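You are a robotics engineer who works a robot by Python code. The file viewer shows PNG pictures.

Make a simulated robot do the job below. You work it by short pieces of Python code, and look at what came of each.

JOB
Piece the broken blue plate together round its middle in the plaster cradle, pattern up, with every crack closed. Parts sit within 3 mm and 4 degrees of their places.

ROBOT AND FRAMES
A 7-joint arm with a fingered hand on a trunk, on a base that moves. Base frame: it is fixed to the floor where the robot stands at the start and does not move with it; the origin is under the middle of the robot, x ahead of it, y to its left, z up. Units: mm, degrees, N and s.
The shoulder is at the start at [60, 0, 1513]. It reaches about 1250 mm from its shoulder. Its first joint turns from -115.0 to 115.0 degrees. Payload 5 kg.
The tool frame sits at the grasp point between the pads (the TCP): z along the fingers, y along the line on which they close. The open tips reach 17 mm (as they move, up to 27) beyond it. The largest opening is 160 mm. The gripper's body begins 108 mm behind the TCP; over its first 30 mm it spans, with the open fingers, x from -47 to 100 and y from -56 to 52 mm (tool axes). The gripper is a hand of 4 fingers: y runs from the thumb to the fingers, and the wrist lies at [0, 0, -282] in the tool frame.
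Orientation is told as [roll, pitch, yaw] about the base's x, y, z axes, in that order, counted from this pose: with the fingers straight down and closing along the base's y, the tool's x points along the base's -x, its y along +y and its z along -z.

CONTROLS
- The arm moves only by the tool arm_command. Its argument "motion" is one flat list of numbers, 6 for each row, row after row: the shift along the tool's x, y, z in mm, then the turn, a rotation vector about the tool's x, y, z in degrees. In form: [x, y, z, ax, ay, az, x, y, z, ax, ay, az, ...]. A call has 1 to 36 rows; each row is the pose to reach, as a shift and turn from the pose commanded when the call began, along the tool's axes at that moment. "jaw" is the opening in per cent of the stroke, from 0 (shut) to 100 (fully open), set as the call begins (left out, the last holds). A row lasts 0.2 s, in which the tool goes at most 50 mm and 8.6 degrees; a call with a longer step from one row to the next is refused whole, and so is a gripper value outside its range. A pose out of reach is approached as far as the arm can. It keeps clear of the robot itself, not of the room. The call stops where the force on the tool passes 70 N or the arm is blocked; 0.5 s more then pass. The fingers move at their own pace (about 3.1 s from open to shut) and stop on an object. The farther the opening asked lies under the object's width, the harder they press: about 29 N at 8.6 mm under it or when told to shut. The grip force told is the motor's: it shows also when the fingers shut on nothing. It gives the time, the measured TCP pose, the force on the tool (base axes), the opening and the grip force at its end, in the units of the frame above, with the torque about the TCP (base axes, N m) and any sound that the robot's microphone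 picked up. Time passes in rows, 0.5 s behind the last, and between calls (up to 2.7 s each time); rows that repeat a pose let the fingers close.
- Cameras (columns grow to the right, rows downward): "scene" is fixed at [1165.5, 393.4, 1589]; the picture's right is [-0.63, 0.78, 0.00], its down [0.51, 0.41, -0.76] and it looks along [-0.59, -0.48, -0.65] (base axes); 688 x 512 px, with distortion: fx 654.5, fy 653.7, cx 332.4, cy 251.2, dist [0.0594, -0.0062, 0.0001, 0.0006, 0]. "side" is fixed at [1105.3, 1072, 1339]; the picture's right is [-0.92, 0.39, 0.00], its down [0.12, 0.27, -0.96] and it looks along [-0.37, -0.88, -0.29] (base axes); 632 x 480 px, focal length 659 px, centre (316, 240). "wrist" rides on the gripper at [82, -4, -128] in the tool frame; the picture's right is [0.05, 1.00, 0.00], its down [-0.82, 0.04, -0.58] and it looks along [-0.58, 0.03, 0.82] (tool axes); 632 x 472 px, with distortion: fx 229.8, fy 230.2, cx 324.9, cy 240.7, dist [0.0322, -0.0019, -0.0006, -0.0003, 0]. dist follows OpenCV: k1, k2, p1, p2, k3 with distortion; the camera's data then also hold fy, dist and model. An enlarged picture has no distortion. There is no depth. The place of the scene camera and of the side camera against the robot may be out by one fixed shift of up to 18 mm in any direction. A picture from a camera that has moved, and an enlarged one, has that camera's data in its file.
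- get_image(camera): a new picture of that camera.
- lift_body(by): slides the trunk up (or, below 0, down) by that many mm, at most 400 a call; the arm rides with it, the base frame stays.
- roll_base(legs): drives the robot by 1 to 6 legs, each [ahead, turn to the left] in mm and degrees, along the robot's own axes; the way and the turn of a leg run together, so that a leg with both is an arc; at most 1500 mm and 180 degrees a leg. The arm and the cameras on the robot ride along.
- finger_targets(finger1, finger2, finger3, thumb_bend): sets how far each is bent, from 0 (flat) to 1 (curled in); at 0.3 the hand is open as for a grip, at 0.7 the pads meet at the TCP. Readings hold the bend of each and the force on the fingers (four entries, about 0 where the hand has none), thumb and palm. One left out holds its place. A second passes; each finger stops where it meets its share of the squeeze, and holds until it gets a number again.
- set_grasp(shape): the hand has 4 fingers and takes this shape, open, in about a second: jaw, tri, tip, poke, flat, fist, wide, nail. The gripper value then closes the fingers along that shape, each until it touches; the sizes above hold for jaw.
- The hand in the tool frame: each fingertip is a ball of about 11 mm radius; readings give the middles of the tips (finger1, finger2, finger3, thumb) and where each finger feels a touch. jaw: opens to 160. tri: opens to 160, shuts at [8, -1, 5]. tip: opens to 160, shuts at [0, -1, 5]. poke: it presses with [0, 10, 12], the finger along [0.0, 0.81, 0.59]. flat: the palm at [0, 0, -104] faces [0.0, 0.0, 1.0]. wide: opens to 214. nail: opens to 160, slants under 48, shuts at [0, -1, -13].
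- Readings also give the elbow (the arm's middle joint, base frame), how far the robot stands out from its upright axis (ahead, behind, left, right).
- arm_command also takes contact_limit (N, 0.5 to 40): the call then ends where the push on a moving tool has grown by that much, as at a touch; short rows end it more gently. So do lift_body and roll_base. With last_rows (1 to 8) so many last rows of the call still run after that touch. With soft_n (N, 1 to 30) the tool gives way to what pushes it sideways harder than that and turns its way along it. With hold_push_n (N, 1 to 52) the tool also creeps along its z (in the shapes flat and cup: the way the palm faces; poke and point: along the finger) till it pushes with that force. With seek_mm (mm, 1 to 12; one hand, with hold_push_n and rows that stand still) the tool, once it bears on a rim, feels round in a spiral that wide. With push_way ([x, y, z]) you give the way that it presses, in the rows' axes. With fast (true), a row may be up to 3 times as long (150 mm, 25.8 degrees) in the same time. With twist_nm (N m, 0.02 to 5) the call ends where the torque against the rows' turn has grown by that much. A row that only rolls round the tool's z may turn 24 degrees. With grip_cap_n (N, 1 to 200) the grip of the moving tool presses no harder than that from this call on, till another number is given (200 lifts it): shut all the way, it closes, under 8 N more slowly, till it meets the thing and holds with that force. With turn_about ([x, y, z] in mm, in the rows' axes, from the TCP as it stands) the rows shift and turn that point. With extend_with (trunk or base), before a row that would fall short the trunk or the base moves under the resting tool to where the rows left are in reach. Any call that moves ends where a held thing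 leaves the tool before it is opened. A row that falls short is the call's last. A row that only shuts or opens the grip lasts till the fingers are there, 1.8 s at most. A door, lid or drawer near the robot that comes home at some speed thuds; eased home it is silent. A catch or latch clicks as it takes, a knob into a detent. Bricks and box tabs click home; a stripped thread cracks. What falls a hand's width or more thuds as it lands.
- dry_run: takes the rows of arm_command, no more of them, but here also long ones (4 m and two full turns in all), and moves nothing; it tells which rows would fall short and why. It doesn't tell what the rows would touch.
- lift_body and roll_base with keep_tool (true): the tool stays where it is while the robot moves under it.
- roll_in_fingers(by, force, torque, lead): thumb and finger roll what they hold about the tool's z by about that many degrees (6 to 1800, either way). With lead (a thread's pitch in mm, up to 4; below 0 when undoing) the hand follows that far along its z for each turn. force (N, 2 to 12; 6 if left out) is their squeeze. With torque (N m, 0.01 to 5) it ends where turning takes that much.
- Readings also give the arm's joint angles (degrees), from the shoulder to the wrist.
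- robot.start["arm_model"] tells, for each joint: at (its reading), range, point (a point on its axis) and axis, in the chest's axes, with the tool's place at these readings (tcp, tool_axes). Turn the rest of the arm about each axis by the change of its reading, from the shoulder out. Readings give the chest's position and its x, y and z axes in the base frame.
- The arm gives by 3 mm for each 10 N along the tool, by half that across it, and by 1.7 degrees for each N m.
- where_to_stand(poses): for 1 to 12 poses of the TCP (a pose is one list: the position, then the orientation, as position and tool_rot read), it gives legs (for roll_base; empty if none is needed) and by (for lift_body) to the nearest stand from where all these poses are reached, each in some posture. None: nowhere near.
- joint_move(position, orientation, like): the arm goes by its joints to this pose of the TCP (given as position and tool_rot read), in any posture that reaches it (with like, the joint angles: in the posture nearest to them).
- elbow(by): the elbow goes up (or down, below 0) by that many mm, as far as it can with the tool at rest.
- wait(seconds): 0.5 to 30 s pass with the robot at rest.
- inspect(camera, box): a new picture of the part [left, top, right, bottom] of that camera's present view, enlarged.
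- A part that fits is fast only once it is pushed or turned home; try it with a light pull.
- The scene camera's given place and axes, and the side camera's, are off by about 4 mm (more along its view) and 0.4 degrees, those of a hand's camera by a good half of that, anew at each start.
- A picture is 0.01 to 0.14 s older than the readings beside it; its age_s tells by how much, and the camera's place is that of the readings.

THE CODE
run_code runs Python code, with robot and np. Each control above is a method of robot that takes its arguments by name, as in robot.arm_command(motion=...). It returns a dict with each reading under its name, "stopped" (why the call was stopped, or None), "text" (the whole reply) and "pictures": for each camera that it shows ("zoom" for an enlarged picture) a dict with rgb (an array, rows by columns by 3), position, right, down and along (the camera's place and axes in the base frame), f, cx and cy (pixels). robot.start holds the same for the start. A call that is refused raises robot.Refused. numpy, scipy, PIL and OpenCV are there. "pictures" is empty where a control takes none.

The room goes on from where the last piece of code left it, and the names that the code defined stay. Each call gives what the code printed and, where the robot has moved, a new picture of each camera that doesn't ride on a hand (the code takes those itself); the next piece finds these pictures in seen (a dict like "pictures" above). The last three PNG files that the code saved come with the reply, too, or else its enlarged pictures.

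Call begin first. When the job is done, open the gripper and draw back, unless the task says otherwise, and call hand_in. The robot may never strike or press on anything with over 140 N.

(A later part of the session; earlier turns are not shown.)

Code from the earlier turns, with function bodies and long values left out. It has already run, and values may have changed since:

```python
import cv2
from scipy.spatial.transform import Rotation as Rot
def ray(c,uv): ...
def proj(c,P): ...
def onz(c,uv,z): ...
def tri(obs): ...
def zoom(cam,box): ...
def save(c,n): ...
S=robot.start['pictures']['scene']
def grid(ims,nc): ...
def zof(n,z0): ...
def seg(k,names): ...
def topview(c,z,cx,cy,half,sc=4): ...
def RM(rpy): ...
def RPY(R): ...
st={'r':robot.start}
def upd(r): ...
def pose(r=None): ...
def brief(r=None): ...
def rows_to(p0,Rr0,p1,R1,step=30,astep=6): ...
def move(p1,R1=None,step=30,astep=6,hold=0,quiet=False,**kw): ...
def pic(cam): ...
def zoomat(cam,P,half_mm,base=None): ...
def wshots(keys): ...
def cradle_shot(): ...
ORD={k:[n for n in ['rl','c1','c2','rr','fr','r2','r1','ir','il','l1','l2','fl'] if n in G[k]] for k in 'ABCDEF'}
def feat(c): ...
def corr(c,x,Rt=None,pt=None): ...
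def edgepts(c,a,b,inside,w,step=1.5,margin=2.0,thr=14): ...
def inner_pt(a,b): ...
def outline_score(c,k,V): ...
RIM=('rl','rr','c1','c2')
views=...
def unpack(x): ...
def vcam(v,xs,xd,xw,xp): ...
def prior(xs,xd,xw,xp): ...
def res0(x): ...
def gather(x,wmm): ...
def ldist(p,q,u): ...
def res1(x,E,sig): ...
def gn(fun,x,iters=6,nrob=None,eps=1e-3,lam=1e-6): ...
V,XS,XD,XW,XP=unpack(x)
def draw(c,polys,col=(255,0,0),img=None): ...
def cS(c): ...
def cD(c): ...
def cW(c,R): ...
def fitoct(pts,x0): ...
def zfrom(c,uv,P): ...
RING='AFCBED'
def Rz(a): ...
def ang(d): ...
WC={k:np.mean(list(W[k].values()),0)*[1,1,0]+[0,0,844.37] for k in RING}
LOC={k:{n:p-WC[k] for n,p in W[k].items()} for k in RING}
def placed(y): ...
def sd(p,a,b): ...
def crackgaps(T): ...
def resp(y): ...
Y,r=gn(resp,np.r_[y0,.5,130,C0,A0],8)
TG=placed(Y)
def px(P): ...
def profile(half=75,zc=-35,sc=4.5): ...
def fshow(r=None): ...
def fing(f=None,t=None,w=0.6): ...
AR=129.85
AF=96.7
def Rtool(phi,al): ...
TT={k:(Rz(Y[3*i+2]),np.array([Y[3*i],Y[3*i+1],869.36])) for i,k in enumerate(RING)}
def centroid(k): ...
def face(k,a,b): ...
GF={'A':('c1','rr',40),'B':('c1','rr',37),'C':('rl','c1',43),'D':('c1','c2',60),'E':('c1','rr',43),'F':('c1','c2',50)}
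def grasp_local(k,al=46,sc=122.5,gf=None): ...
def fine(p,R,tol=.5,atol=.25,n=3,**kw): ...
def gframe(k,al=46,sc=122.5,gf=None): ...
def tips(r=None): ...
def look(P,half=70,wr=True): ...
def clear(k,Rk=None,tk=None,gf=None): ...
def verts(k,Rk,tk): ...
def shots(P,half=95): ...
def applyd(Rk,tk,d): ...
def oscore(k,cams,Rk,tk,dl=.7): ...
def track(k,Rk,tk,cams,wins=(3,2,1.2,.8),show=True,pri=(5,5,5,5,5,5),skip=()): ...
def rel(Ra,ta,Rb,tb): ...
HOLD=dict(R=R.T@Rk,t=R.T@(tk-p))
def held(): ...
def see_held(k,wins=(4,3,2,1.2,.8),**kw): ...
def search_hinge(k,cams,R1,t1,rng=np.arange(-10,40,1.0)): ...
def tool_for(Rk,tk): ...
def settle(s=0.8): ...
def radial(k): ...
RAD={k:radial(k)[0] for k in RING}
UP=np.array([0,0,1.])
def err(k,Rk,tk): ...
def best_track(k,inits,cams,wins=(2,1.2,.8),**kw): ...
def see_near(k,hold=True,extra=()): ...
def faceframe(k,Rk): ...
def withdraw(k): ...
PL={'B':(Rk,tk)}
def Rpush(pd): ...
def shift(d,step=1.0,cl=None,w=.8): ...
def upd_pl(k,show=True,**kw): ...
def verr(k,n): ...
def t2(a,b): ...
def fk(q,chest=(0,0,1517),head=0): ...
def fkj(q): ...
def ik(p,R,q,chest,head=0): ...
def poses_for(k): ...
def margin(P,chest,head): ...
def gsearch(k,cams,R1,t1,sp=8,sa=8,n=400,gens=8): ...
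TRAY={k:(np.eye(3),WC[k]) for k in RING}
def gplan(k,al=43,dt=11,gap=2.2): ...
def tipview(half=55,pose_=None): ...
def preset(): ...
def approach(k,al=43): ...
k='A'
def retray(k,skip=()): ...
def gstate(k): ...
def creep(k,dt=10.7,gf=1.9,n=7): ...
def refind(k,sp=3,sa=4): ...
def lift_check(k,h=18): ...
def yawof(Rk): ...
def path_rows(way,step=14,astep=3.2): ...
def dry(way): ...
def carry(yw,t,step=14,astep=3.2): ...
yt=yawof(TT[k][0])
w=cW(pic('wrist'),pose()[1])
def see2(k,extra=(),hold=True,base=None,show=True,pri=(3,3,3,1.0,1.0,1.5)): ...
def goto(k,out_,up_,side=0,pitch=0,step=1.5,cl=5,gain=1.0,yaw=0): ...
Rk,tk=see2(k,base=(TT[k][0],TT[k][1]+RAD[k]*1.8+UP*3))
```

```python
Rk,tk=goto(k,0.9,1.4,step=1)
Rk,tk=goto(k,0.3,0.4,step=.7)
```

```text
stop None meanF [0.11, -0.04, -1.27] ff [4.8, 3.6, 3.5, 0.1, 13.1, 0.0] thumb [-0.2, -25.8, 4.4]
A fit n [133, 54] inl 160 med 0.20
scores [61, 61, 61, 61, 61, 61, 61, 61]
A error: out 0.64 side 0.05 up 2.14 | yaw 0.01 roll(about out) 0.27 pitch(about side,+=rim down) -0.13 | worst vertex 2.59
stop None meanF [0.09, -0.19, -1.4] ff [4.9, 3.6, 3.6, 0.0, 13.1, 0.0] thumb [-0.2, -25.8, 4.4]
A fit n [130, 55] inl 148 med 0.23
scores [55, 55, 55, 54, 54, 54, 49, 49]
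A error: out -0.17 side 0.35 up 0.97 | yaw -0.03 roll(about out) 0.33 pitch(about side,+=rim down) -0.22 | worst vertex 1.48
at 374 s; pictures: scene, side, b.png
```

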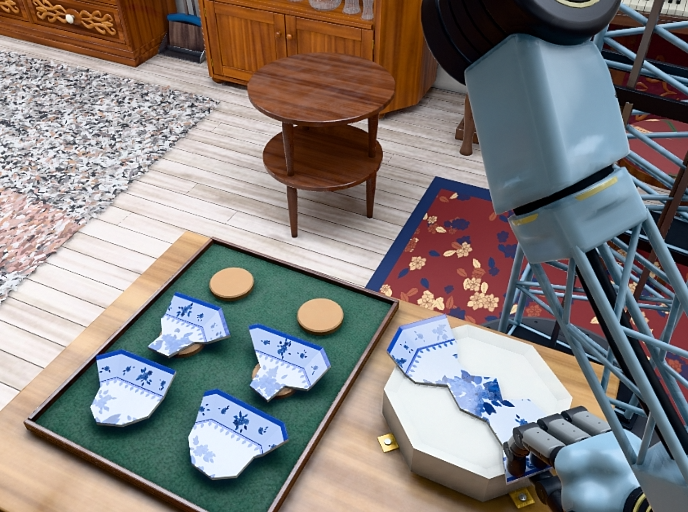

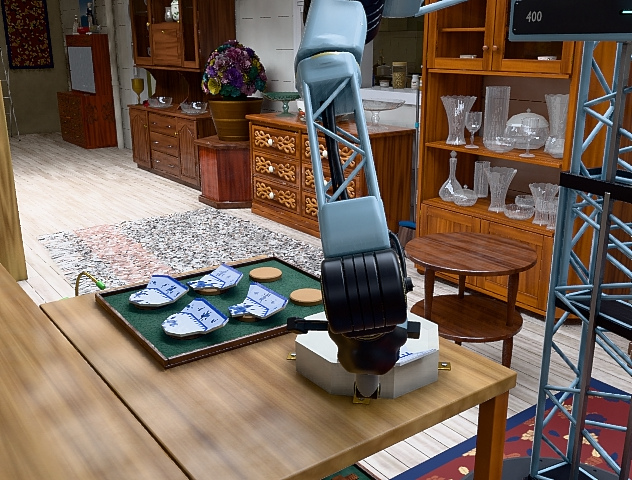

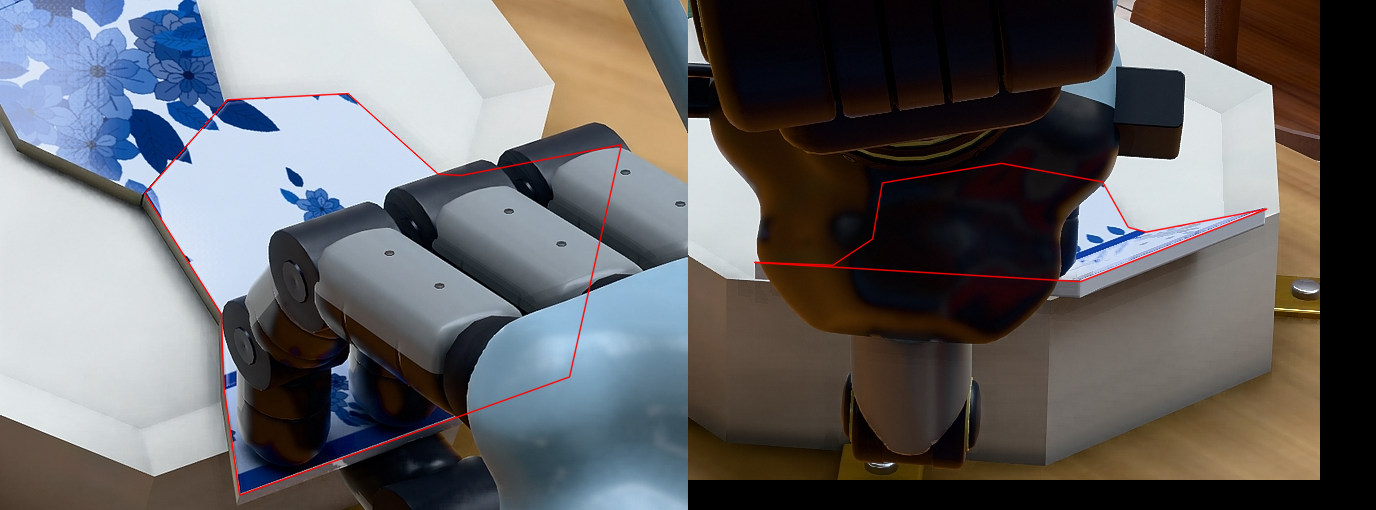

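```python
def release(k):
    fing(None,.618);fing(None,.59);fing(None,.55)
    see2(k,hold=False,base=TT[k],show=False)
    withdraw(k)
release(k)
Rk,tk=see2(k,hold=False,base=PL[k]);print(verts(k,Rk,tk)-verts(k,*TT[k]))
```

```text
bend [0.77, 0.77, 0.77, 0.61] tips [[-4.2, -4.8], [-4.4, -3.6], [-3.8, -4.8], [-29.7, 3.3]] ff [0.2, 0.5, 0.6, 0.0, 0.0, 0.0] g 0.6 w 25.8 None
bend [0.77, 0.77, 0.77, 0.59] tips [[-4.2, -4.8], [-4.3, -5.1], [-4.5, -5.1], [-34.6, 4.2]] ff [0.0, 0.6, 1.3, 0.0, 0.0, 0.0] g 0.7 w 29.2 None
bend [0.77, 0.77, 0.77, 0.55] tips [[-4.2, -4.8], [-4.2, -5.6], [-4.5, -5.1], [-42.2, 3.0]] ff [0.2, 0.6, 1.1, 0.0, 0.0, 0.0] g 0.9 w 34.6 None
scores [63, 63, 63, 63, 63, 63, 63]
A error: out 0.02 side -0.02 up -0.00 | yaw -0.03 roll(about out) 0.02 pitch(about side,+=rim down) 0.08 | worst vertex 0.12
t 383.3 p [707.8, 335.5, 971.9] rot [50.3, 0.8, 148.3] F [0.0, 0.7, 0.2] T [-0.01, 0.03, 0.0] w 34.6 g 0.2 stop None q [7.6, 94.6, 50.9, 79.1, 105.4, -99.7, 13.5]
A fit n [144, 92] inl 209 med 0.09
scores [103, 103, 103, 103, 103, 103, 103]
A error: out -0.04 side 0.00 up -0.03 | yaw 0.00 roll(about out) -0.02 pitch(about side,+=rim down) 0.02 | worst vertex 0.07
[[-0.02 -0.04 -0.06]
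 [-0.02 -0.03 -0.05]
 [-0.02 -0.03 -0.02]
 [-0.02 -0.04 -0.02]
 [-0.02 -0.04 -0.02]
 [-0.02 -0.04 -0.01]
 [-0.02 -0.04 -0.01]
 [-0.02 -0.04 -0.03]
 [-0.02 -0.04 -0.04]
 [-0.02 -0.04 -0.04]]
at 384 s; pictures: scene, side, b.png
```

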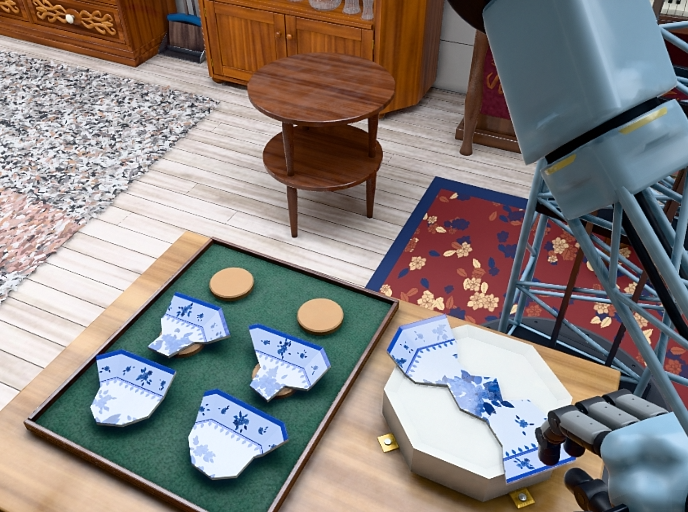

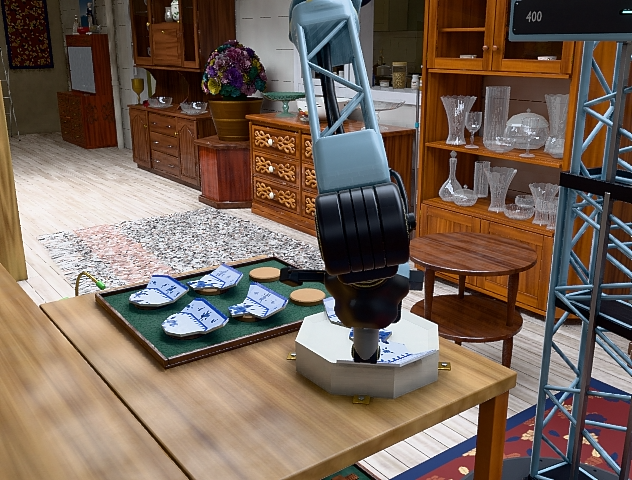

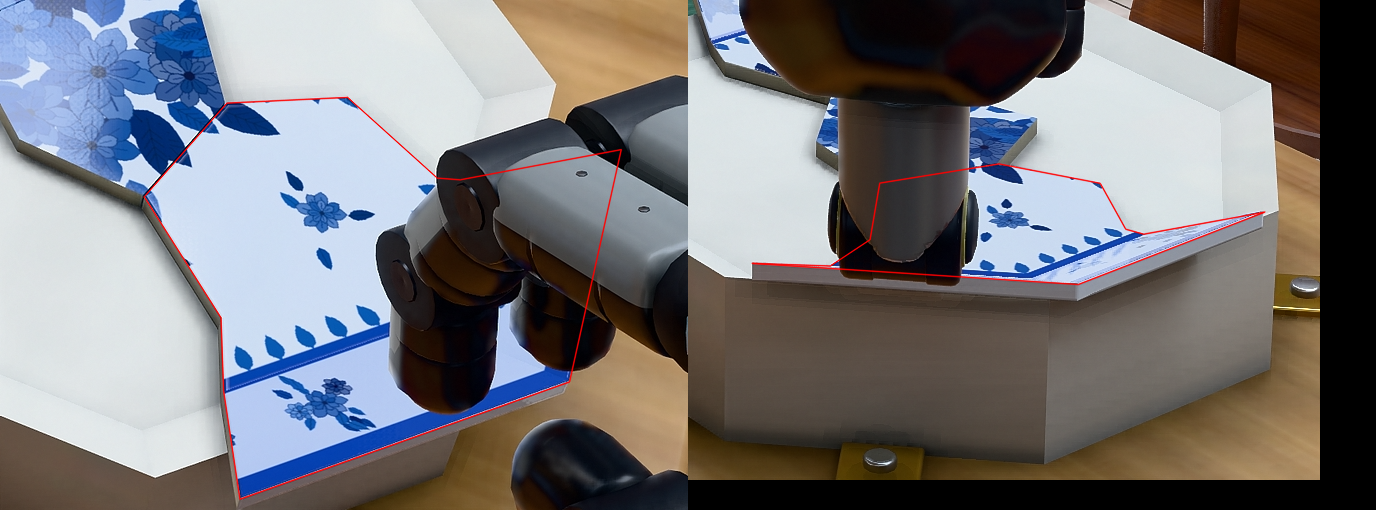

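```python
move([740,200,1000],Rtool(100,42),step=25,astep=5,quiet=True)
move([700,-20,1000],Rtool(165,45),step=25,astep=5)
def flatcen(k):
    P=[]
    for n in ORD[k]:
        if n in RIM: continue
        P.append(LOC[k][n][:2])
    i=RING.index(k);Rk,tk=TT[k];fc=[]
    for n in('c1','c2'):
        if n in LOC[k]:
            q=TG[k][n][:2]-Y[20:22];fc.append((Rk.T@(np.r_[Y[20:22]+q*AF/AR,869.36]-tk))[:2])
    P=np.array(fc+P);Q=np.roll(P,-1,0);c=P[:,0]*Q[:,1]-P[:,1]*Q[:,0];return (P+Q).T@c/3/c.sum()
def standfit(cx,cy):
    c=cS(zoomat('scene',[cx,cy,839],55,cS(S)));im=topview(c,839.3,cx,cy,50,4)
    m=(im[...,0].astype(int)-im[...,2]>45)&(im[...,0]>140);n_,lab,stt,cen=cv2.connectedComponentsWithStats(m.astype(np.uint8));j=1+stt[1:,4].argmax()
    return cx-50+cen[j][0]/4,cy+50-cen[j][1]/4,np.sqrt(stt[j,4]/np.pi)/4
print('A stand',standfit(668,-230),WC['A'][:2]+flatcen('A'));print('B stand',standfit(636,-67),WC['B'][:2]+flatcen('B'))
GF.update(C=('rl','c1',42),D=('c1','c2',60),E=('c1','rr',45),F=('c1','c2',52))
ims=[]
for kk in 'CDEF':
    A_,B_,e,n=face(kk,*GF[kk][:2]);s=flatcen(kk);ball=(A_+e*GF[kk][2]-n*4.5)[:2];print(kk,'ball to stand centre',np.linalg.norm(ball-s))
    v=[v for v in views if v['k']==kk and v['t']=='s'][0];im=topview(vcam(v,XS,XD,XW,XP),839.3,*(WC[kk][:2]+s),60,3).copy();cv2.circle(im,(180,180),105,(255,0,0),1);ims.append(im)
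save(grid(ims,4),'a.png')
```

```text
t 389.3 p [700.9, -18.6, 998.1] rot [44.9, 0.2, -105.0] F [0.3, -0.2, -0.2] T [0.0, 0.0, 0.0] w 34.6 g 0.1 stop None q [38.5, 69.0, 7.7, 132.2, -8.3, -63.8, -14.0]
A stand (np.float64(669.6548814686797), np.float64(-227.92380245866894), np.float64(34.93137787075953)) [ 675.77 -229.19]
B stand (np.float64(635.8233545717288), np.float64(-68.38874885049921), np.float64(34.80642795254215)) [640.99 -68.38]
C ball to stand centre 57.78020015823115
D ball to stand centre 55.70761869046513
E ball to stand centre 58.51370839507162
F ball to stand centre 57.83078928579873
at 389 s; pictures: scene, side, a.png
```

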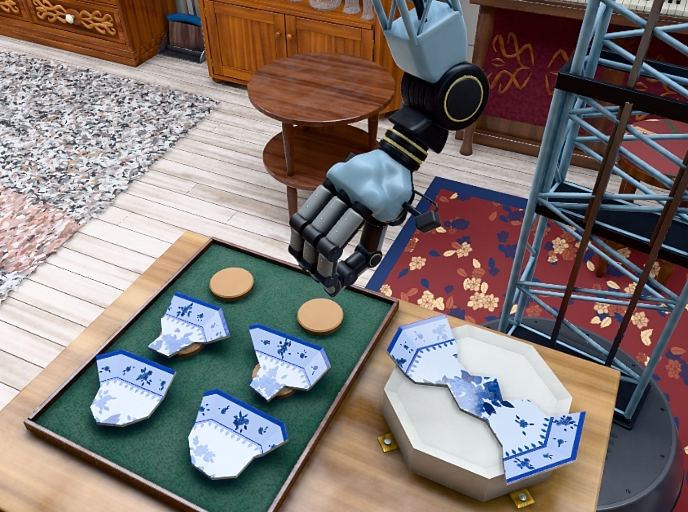

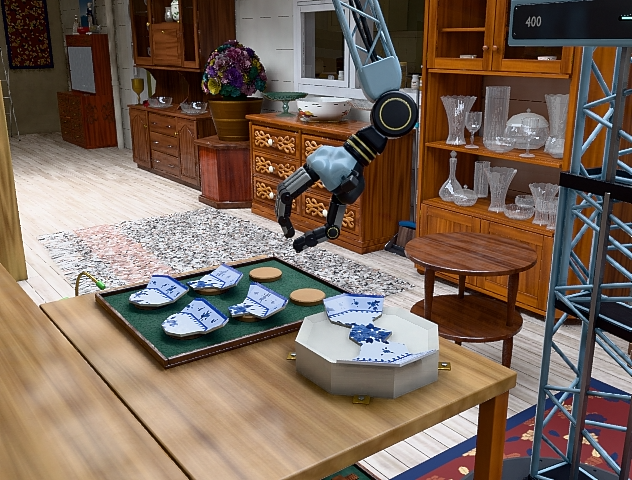

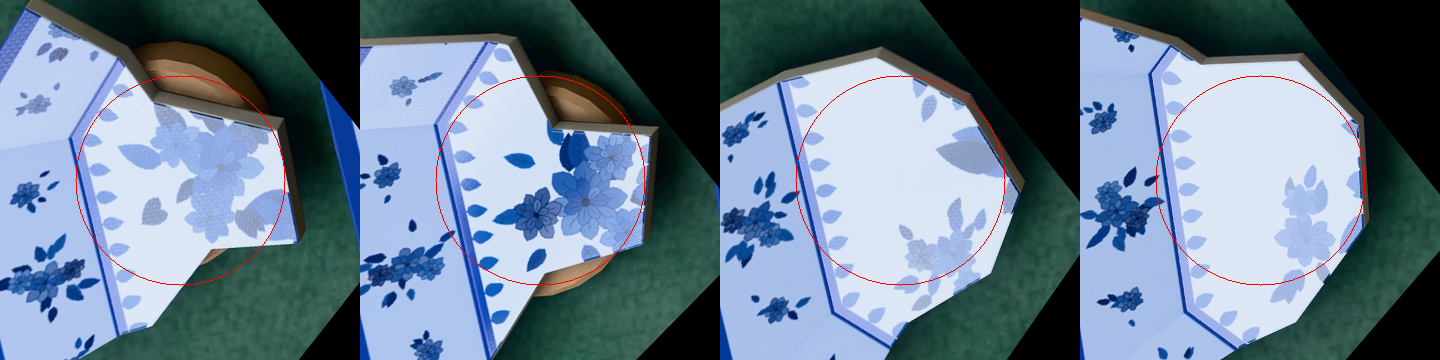

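```python
def preset():
    fing(.70,.5,1.0);fing(.778,None);fing(None,.585)
def approach(k,al=45):
    retray(k)
    pg,Rg,up,out,e=gplan(k,al,10.5,2.2)
    move(pg+out*28+UP*55,Rg,step=20,hold=1,quiet=True)
    move(pg+out*24+UP*8,Rg,step=8,hold=1,quiet=True);settle();clear(k,*TRAY[k])
    move(pg+out*17,Rg,step=3,contact_limit=6,quiet=True);settle();clear(k,*TRAY[k])
    creep(k,5.0,2.2);fshow()
    return pg,Rg,up,out,e
k='D';preset();pg,Rg,up,out,e_=approach(k,46);retray(k);tipview()
```

```text
bend [0.7, 0.7, 0.7, 0.5] tips [[10.1, 5.6], [10.5, 5.9], [10.8, 5.4], [-52.0, 3.8]] ff [0.1, 0.1, 0.0, 0.0, 0.0, 0.0] g 0.2 w 54.6 None
bend [0.77, 0.77, 0.77, 0.5] tips [[-4.1, -3.8], [-4.3, -5.1], [-4.8, -4.5], [-52.3, 4.0]] ff [0.1, 0.1, 0.0, 0.0, 0.1, 0.0] g 0.1 w 42.8 None
bend [0.77, 0.77, 0.77, 0.58] tips [[-4.1, -3.8], [-4.3, -5.1], [-4.8, -4.5], [-37.3, 3.1]] ff [0.0, 0.0, 0.0, 0.0, 0.0, 0.1] g 0.1 w 30.7 None
D fit n [199, 199] inl 371 med 0.18
moved on the stand [-0.01 -0.01  0.02 -0.05  0.02  0.  ]
gap fingers [9.12 9.46 8.91] thumb -3.5 in from rim [-17.9  -19.21 -18.81 -22.17] along [88.17 58.07 27.97 59.05] thumb z 859.3
gap fingers [3.62 3.81 3.09] thumb 2.1 in from rim [-1.62 -3.02 -2.72 -6.09] along [90.69 60.6  30.5  61.77] thumb z 847.0
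shift [ 2.7  0.3 -2.5] stop None F [0.21, 0.42, 0.14] ff [0.1, 0.1, 0.1, 0.1, 0.0, 0.1] p [723.1, -54.4, 873.8]
gap fingers [3.9  4.08 3.36] thumb 1.8 in from rim [ 1.78  0.38  0.68 -2.69] along [89.24 59.15 29.05 60.32] thumb z 845.7
shift [ 2.4  0.8 -2.7] stop None F [-0.02, -0.12, -0.34] ff [0.1, 0.0, 0.0, 0.0, 0.1, 0.0] p [725.0, -52.7, 871.2]
gap fingers [2.59 2.77 2.05] thumb 3.1 in from rim [4.95 3.55 3.85 0.48] along [90.47 60.38 30.28 61.55] thumb z 843.1
shift [ 3.   0.4 -1.8] stop None F [-0.42, -0.2, 0.39] ff [0.0, 0.0, 0.0, 0.0, 0.9, 0.0] p [727.8, -53.1, 870.6]
gap fingers [3.3  3.43 2.66] thumb 2.5 in from rim [7.55 6.18 6.5  4.46] along [89.45 59.35 29.26 60.27] thumb z 841.8
bend [0.77, 0.77, 0.77, 0.58] tips [[-4.1, -3.8], [-4.3, -5.1], [-4.8, -4.5], [-36.9, 4.4]] ff [0.0, 0.0, 0.0, 0.0, 0.9, 0.0] g 1.0 w 30.7 None
D fit n [152, 151] inl 272 med 0.20
moved on the stand [-0.02 -0.01 -0.01 -0.09 -0.   -0.01]
at 407 s; pictures: scene, side, b.png, a.png
```

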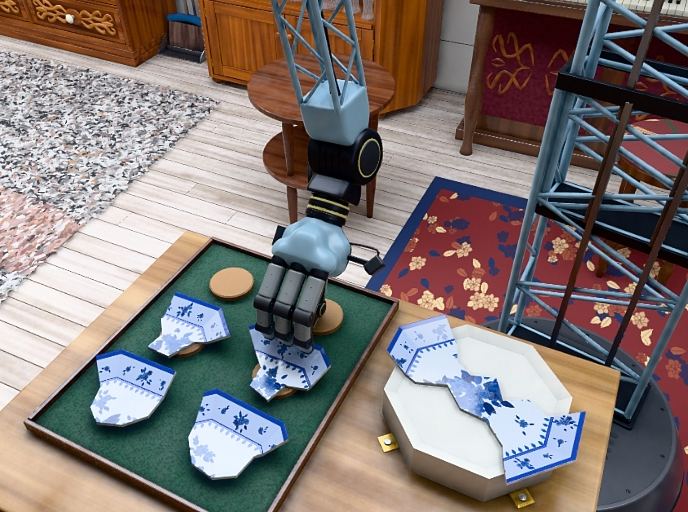

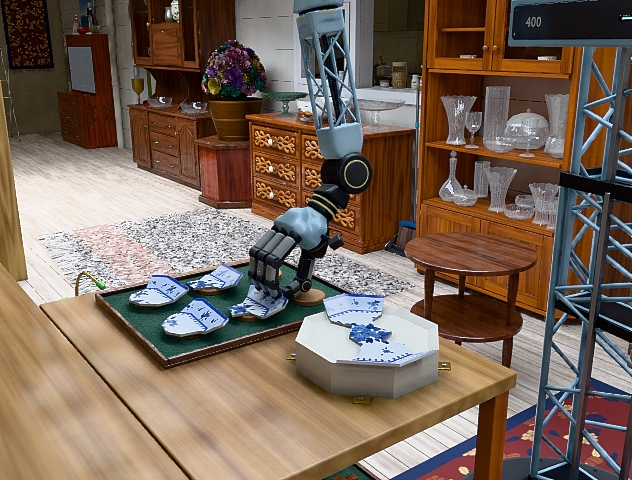

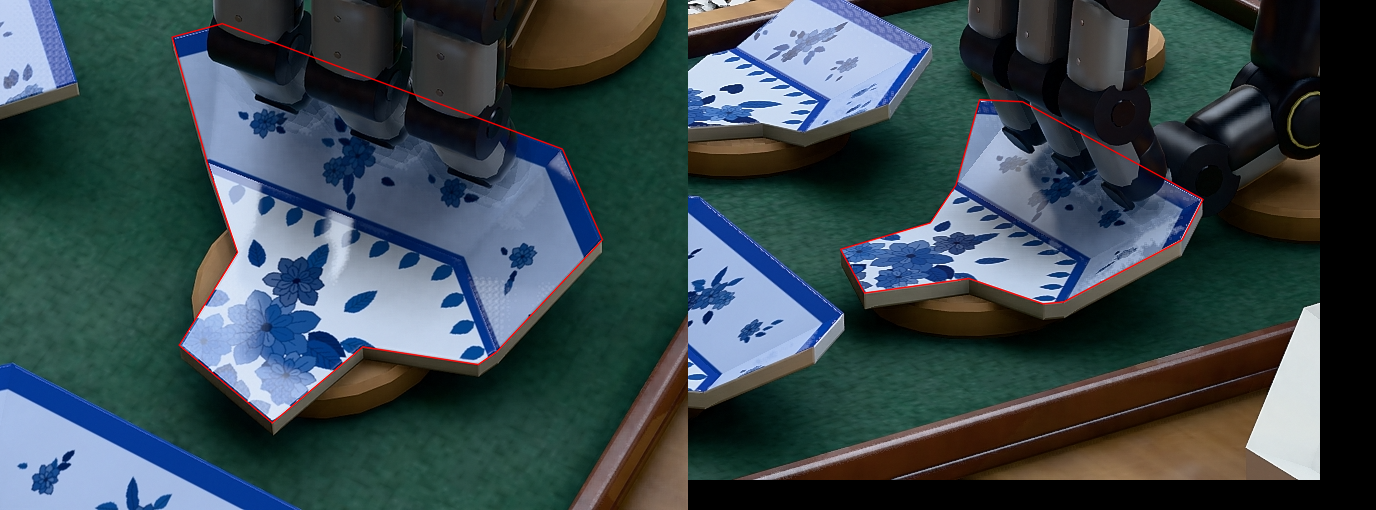

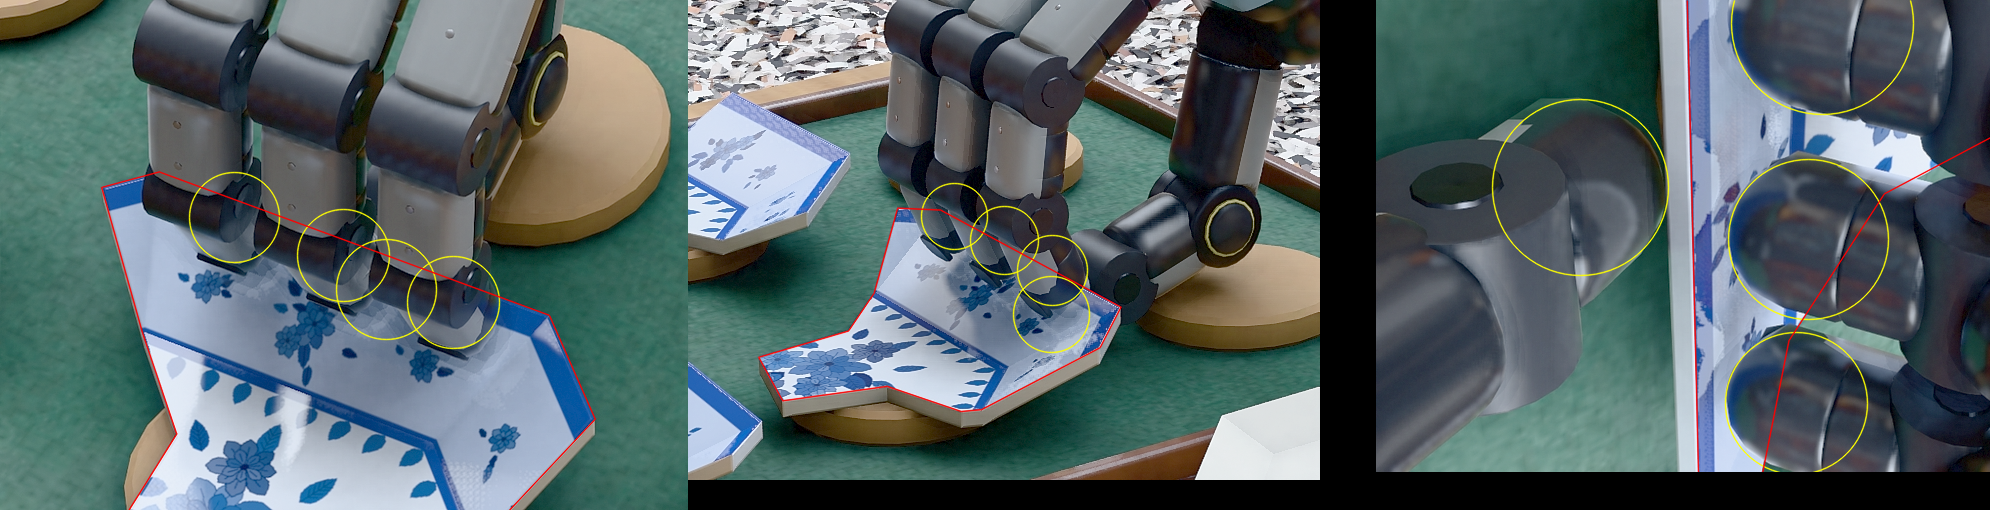

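```python
def touchw():
    t=st['r'].get('touch');p,R=pose()
    if t: print('touch',t,[None if q is None else np.round(p+R@np.array(q),1).tolist() for q in t])
touchw()
fing(None,.598);touchw();clear(k,*TRAY[k])
creep(k,10.0,2.0);touchw();retray(k);clear(k,*TRAY[k])
```

```text
touch [None, None, None, [-1.6, -41.5, 18.7]] [None, None, None, [711.6, -58.3, 828.3]]
bend [0.77, 0.77, 0.77, 0.59] tips [[-4.1, -3.8], [-4.3, -5.1], [-4.8, -4.5], [-34.0, 4.2]] ff [0.1, 0.1, 0.0, 0.0, 0.1, 0.0] g 0.1 w 28.7 None
gap fingers [3.09 3.23 2.46] thumb -0.1 in from rim [7.81 6.44 6.77 5.48] along [89.53 59.43 29.33 59.53] thumb z 843.7
shift [ 2.7  0.8 -2.2] stop None F [-0.1, -0.3, 0.77] ff [0.0, 0.0, 0.1, 0.0, 0.8, 0.0] p [729.4, -52.0, 867.6]
gap fingers [1.45 1.59 0.82] thumb 1.6 in from rim [10.54  9.17  9.49  8.21] along [90.16 60.07 29.97 60.17] thumb z 841.0
shift [ 1.8  0.4 -0.3] stop None F [-0.65, -0.45, 3.26] ff [0.1, 0.0, 0.0, 0.0, 4.0, 0.0] p [732.3, -50.5, 867.6]
gap fingers [2.89 3.03 2.27] thumb 0.7 in from rim [13.36 11.98 12.31 10.78] along [90.97 60.87 30.78 61.68] thumb z 840.6
thumb touches [None, None, None, [0.2, -38.0, 18.9]]
touch [None, None, None, [0.2, -38.0, 18.9]] [None, None, None, [718.3, -53.4, 827.7]]
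D fit n [153, 155] inl 279 med 0.19
moved on the stand [ 0.01  0.03  0.02 -0.1   0.    0.01]
gap fingers [2.89 3.03 2.26] thumb 0.7 in from rim [13.34 11.97 12.29 10.76] along [90.95 60.85 30.76 61.66] thumb z 840.6
at 412 s; pictures: scene, side, b.png
```

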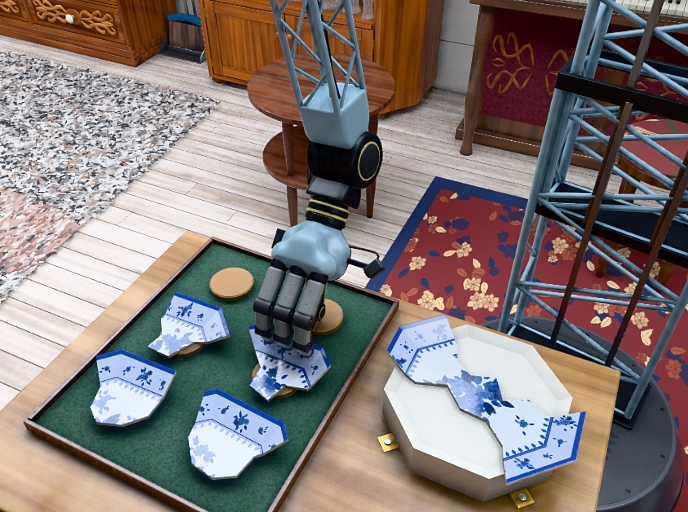

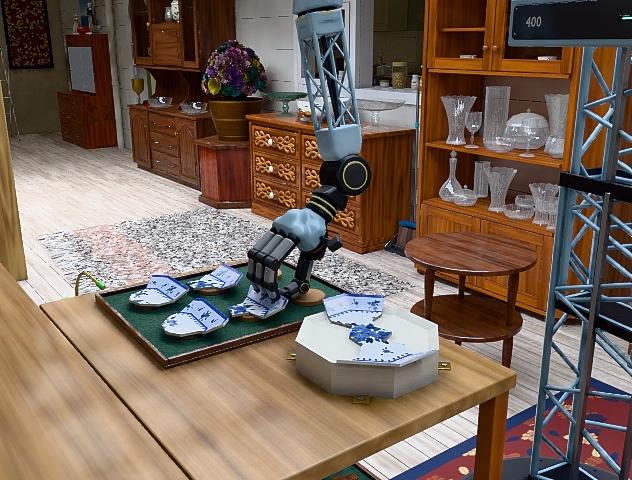

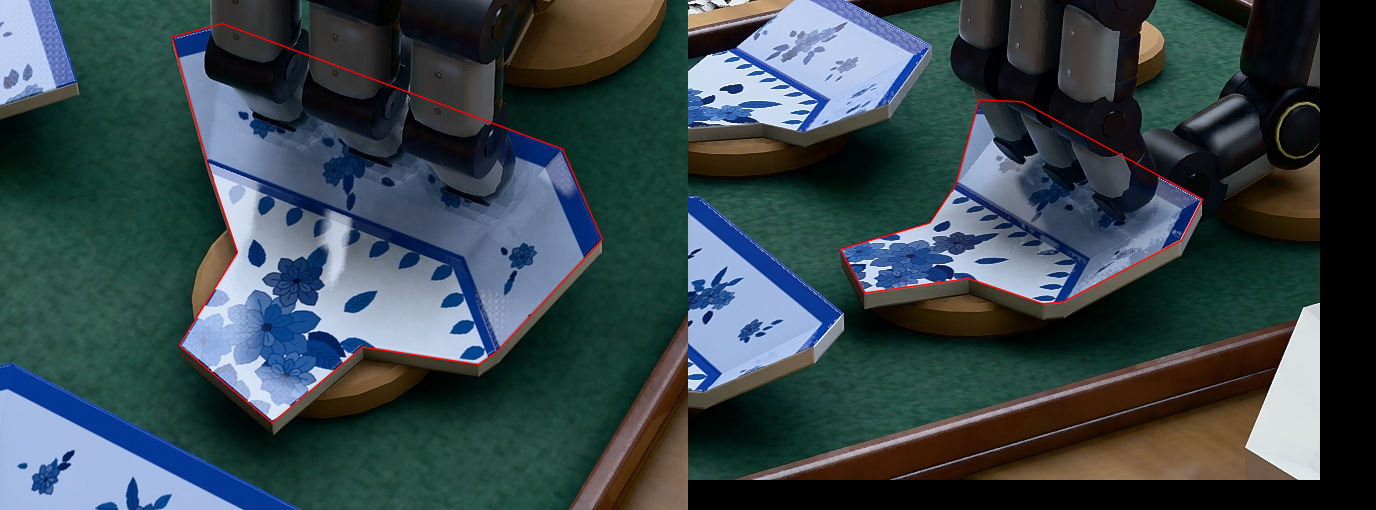

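```python
shift(UP*1.2+out*.3,step=1);clear(k,*TRAY[k])
fing(None,.642,1.0);touchw();print(st['r']['mean force']);clear(k,*TRAY[k])
```

```text
shift [-0.3 -0.1  1.3] stop None F [-0.04, -0.18, 1.0] ff [0.1, 0.0, 0.1, 0.1, 0.4, 0.1] p [729.9, -50.9, 868.0]
gap fingers [2.18 2.27 1.45] thumb -0.5 in from rim [10.98  9.62  9.97  8.31] along [91.1  61.   30.91 62.35] thumb z 842.8
bend [0.78, 0.77, 0.78, 0.65] tips [[-6.2, -7.2], [-5.0, -4.4], [-4.6, -6.1], [-27.1, 5.9]] ff [3.9, 4.1, 3.3, 0.0, 11.4, 0.0] g 11.0 w 24.3 None
touch [[30.6, -13.4, 2.1], [-0.9, -11.7, 2.8], [-30.9, -12.7, 1.9], [-0.2, -18.6, 1.7]] [[715.2, -23.0, 856.9], [723.9, -53.4, 857.5], [729.2, -82.9, 857.3], [718.1, -54.0, 853.5]]
[-0.14, -0.08, -0.22]
gap fingers [0.98 1.05 1.83] thumb -4.8 in from rim [ 7.3  10.28  8.75 12.77] along [91.2  60.89 30.59 61.6 ] thumb z 844.6
at 415 s; pictures: scene, side
```

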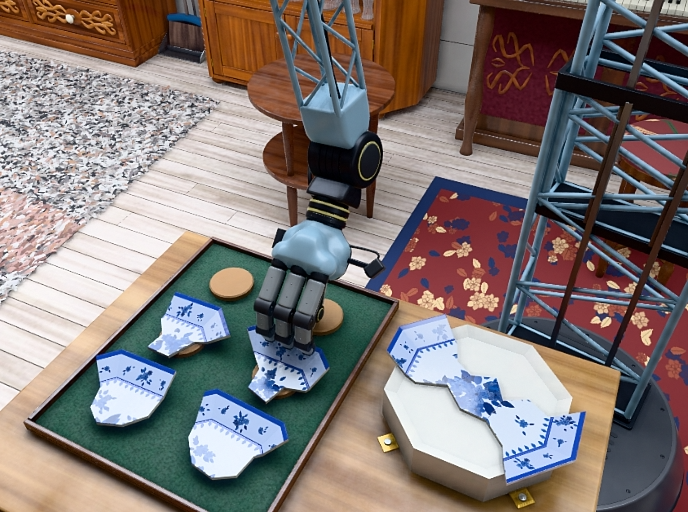

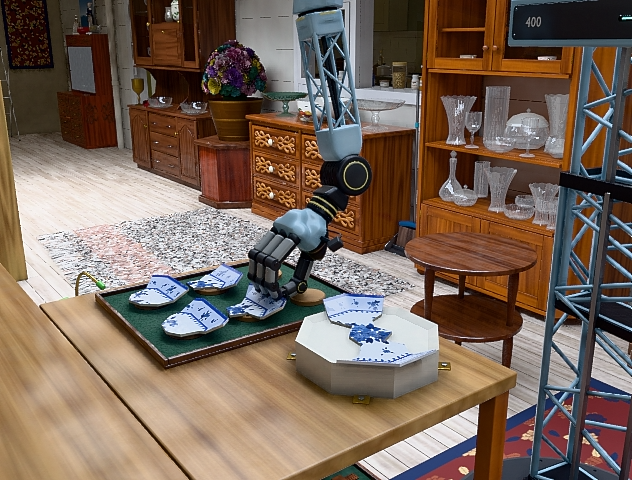

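```python
Rk,tk=lift_check(k)
```

```text
moved by the grip [ 3.55  0.52  0.01 -0.07 -0.02 -0.14]
shift [ 0.  0. 18.] stop None F [0.02, 0.07, -1.09] ff [3.4, 3.4, 3.1, 0.0, 10.8, 0.0] p [731.2, -51.4, 885.7]
bend [0.78, 0.78, 0.78, 0.65] tips [[-6.2, -7.2], [-5.0, -4.4], [-4.6, -6.1], [-27.1, 5.9]] ff [3.4, 3.4, 3.1, 0.0, 10.8, 0.0] g 10.1 w 24.2 None
[[28.7, -13.3, 1.1], [-1.1, -13.0, 1.1], [-31.1, -13.2, 1.2], [-0.2, -17.3, 3.6]]
scores [173, 173, 173, 173]
D fit n [151, 158] inl 268 med 0.19
change in hand [-0.71  0.15 -1.   -0.64  1.91 -0.02]
tilt 2.1 lowest underside 854.3
gap fingers [-0.94 -0.86 -0.21] thumb -2.9 in from rim [ 3.97  7.08  5.67 10.4 ] along [90.96 60.67 30.36 61.46] thumb z 862.7
at 419 s; pictures: scene, side, b.png
```

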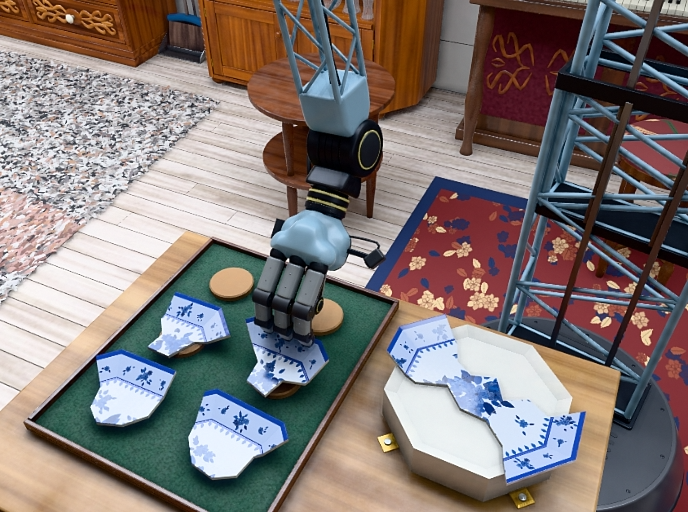

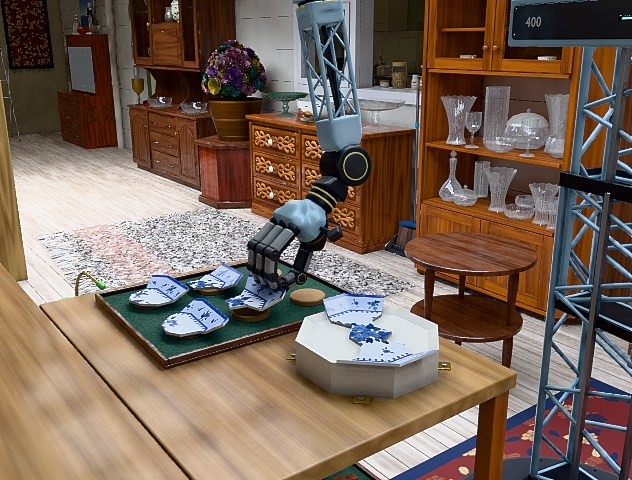

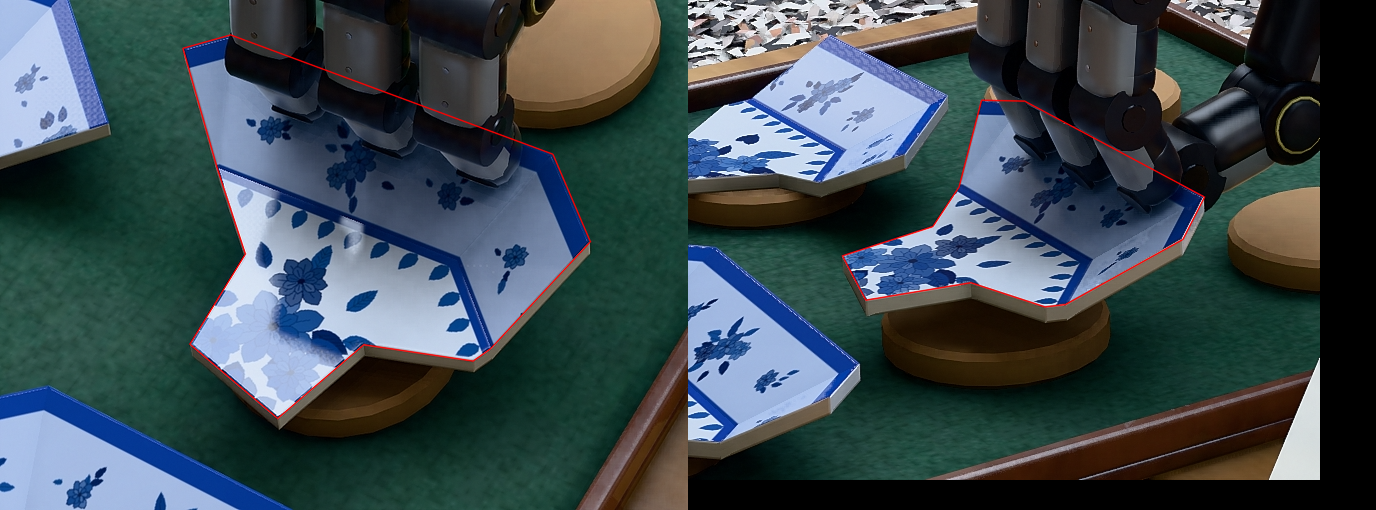

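```python
def raise_level(k,z=940):
    R1,t1=held();y0=yawof(R1);shift(UP*30,step=5,w=0)
    move(*tool_for(Rz(y0),np.r_[t1[:2],z]),step=8,astep=1.5,hold=1);settle(2);Rk,tk=see_held(k,wins=(3,2,1.2,.8));clear(k,Rk,tk);fshow();return Rk,tk
Rk,tk=raise_level(k)
yt=yawof(TT[k][0])
dry([(-30,[700,130,945]),(yt,TT[k][1]+RAD[k]*8+UP*70),(yt,TT[k][1]),(yt,TT[k][1]+RAD[k]*45+UP*30),(yt,TT[k][1]+RAD[k]*45+UP*80)])
```

```text
shift [ 0.  0. 30.] stop None F None ff [3.4, 3.4, 3.2, 0.0, 10.9, 0.1] p [732.3, -50.2, 916.3]
t 422.0 p [728.6, -52.4, 963.0] rot [45.5, 0.6, -77.3] F [0.6, 1.1, -1.2] T [0.0, -0.01, -0.03] w 24.2 g 10.1 stop None q [45.1, 71.1, 2.0, 118.4, -46.9, -50.1, -10.9]
D fit n [150, 136] inl 204 med 0.33
change in hand [ 0.32 -0.8  -0.78  0.02  0.29 -0.06]  tilt [-0.11  0.58 -0.02]
gap fingers [-0.58 -0.42  0.27] thumb -3.4 in from rim [ 3.46  6.58  5.17 10.02] along [91.8  61.51 31.2  62.27] thumb z 939.5
bend [0.78, 0.78, 0.78, 0.65] tips [[-6.2, -7.2], [-5.0, -4.4], [-4.6, -6.1], [-27.1, 5.9]] ff [3.3, 3.4, 3.1, 0.0, 10.9, 0.1] g 11.0 w 24.2 None
every row is in reach
fingertips at the last pose, as now bent (base frame): [[522.0, 325.0, 973.0], [508.0, 298.0, 972.0], [491.0, 273.0, 972.0], [502.0, 302.0, 949.0]]
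at 424 s; pictures: scene, side, b.png
```

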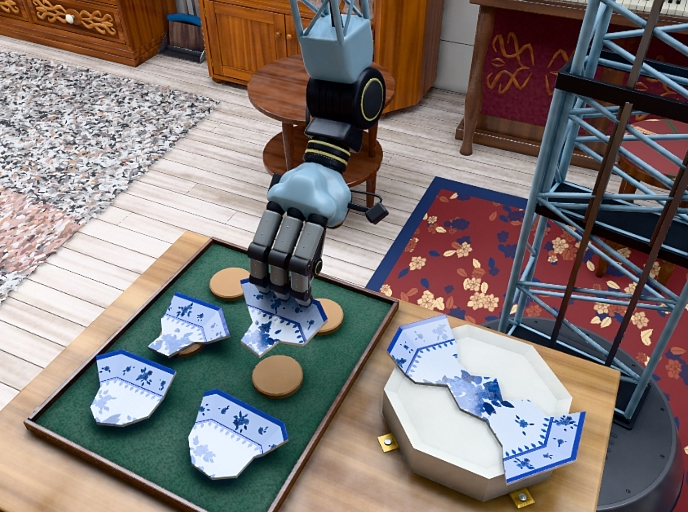

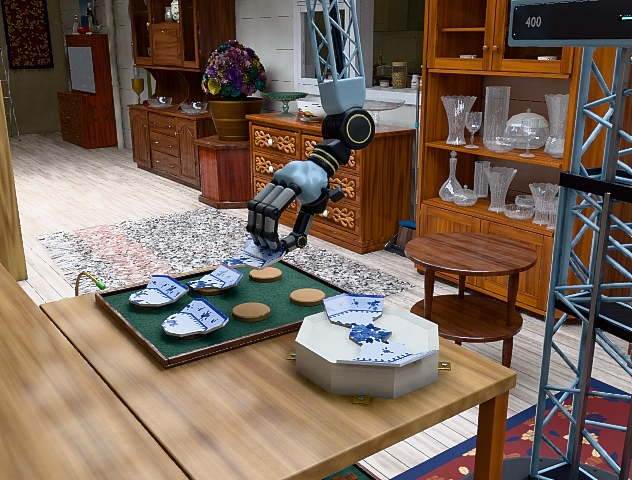

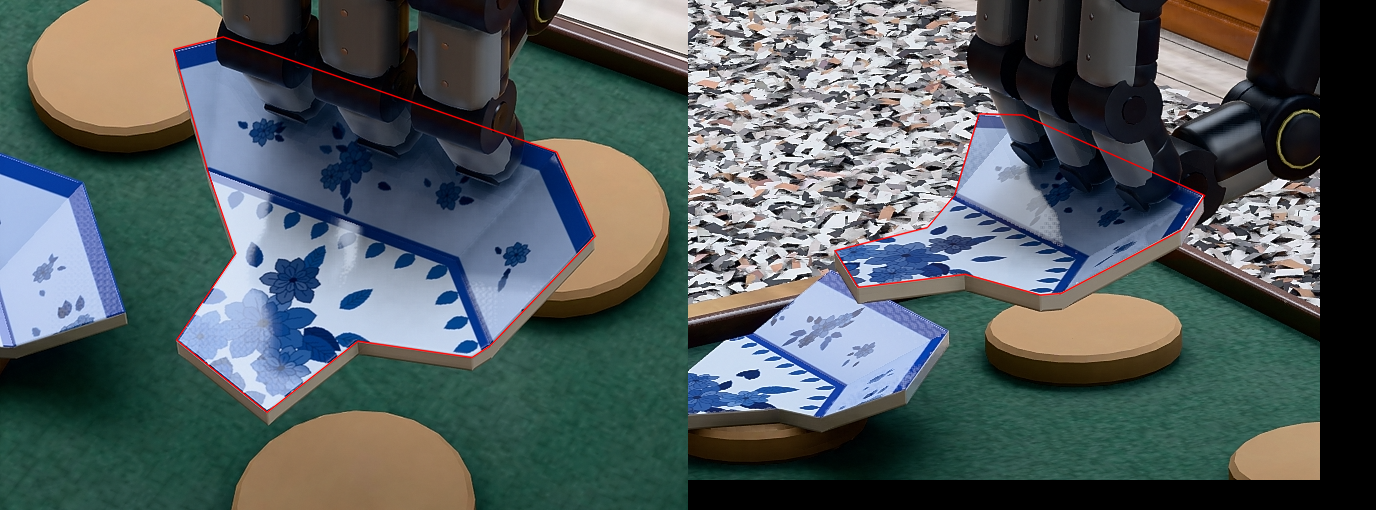

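```python
def SIDE(k): o=RAD[k];return np.array([-o[1],o[0],0])
carry(-30,[700,130,945])
carry(yt,TT[k][1]+RAD[k]*8+SIDE(k)*2+UP*70)
carry(yt,TT[k][1]+RAD[k]*8+SIDE(k)*2+UP*22,step=5);settle()
Rk,tk=see_held(k,wins=(3,2,1.2,.8));err(k,Rk,tk)
Rk,tk=goto(k,6,11,side=1.5,step=2)
```

```text
t 427.4 p [671.7, 134.6, 969.2] rot [46.2, 0.3, -106.8] F [0.5, 0.2, -1.2] T [0.01, 0.02, -0.01] w 24.2 g 10.7 stop None q [30.9, 81.2, 19.7, 135.6, 7.6, -82.3, -20.3]
bend [0.78, 0.78, 0.78, 0.65] tips [[-6.2, -7.2], [-6.8, -5.3], [-5.6, -5.4], [-27.1, 5.9]] ff [3.4, 3.4, 3.2, 0.1, 11.0, 0.0] g 10.7 w 24.2 None
t 430.6 p [541.5, 273.4, 962.4] rot [46.3, 0.6, -121.8] F [0.1, 0.7, -1.1] T [0.01, 0.03, 0.02] w 24.3 g 10.8 stop None q [10.1, 95.8, 32.4, 137.6, 37.5, -106.9, 0.4]
bend [0.78, 0.78, 0.78, 0.65] tips [[-6.2, -7.2], [-6.8, -5.3], [-5.6, -5.4], [-27.1, 5.9]] ff [3.5, 3.4, 3.3, 0.0, 11.0, 0.0] g 10.8 w 24.3 None
t 433.0 p [544.0, 270.5, 915.5] rot [46.4, 0.5, -121.8] F [0.1, -0.3, -1.2] T [-0.01, 0.0, -0.02] w 24.3 g 10.5 stop None q [2.9, 96.2, 26.3, 132.2, 38.4, -100.1, 6.8]
bend [0.78, 0.78, 0.78, 0.65] tips [[-6.2, -7.2], [-6.8, -5.3], [-5.6, -5.4], [-27.1, 5.9]] ff [3.6, 3.4, 3.2, 0.1, 11.1, 0.0] g 10.5 w 24.3 None
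D fit n [140, 138] inl 194 med 0.30
change in hand [-1.12  0.57 -0.31  0.32  0.29  0.01]  tilt [-44.51   0.03   0.29]
D error: out 7.15 side 0.57 up 22.30 | yaw -0.13 roll(about out) -0.21 pitch(about side,+=rim down) -0.21 | worst vertex 23.69
stop None meanF [-0.13, -0.1, -1.24] ff [3.5, 3.5, 3.1, 0.0, 11.0, 0.0] thumb [0.3, -27.1, 5.9]
D fit n [140, 131] inl 192 med 0.32
scores [99, 99, 99, 99, 99, 99, 99, 99]
D error: out 5.16 side 2.95 up 11.28 | yaw -0.14 roll(about out) -0.25 pitch(about side,+=rim down) -0.07 | worst vertex 12.96
at 436 s; pictures: scene, side, b.png
```

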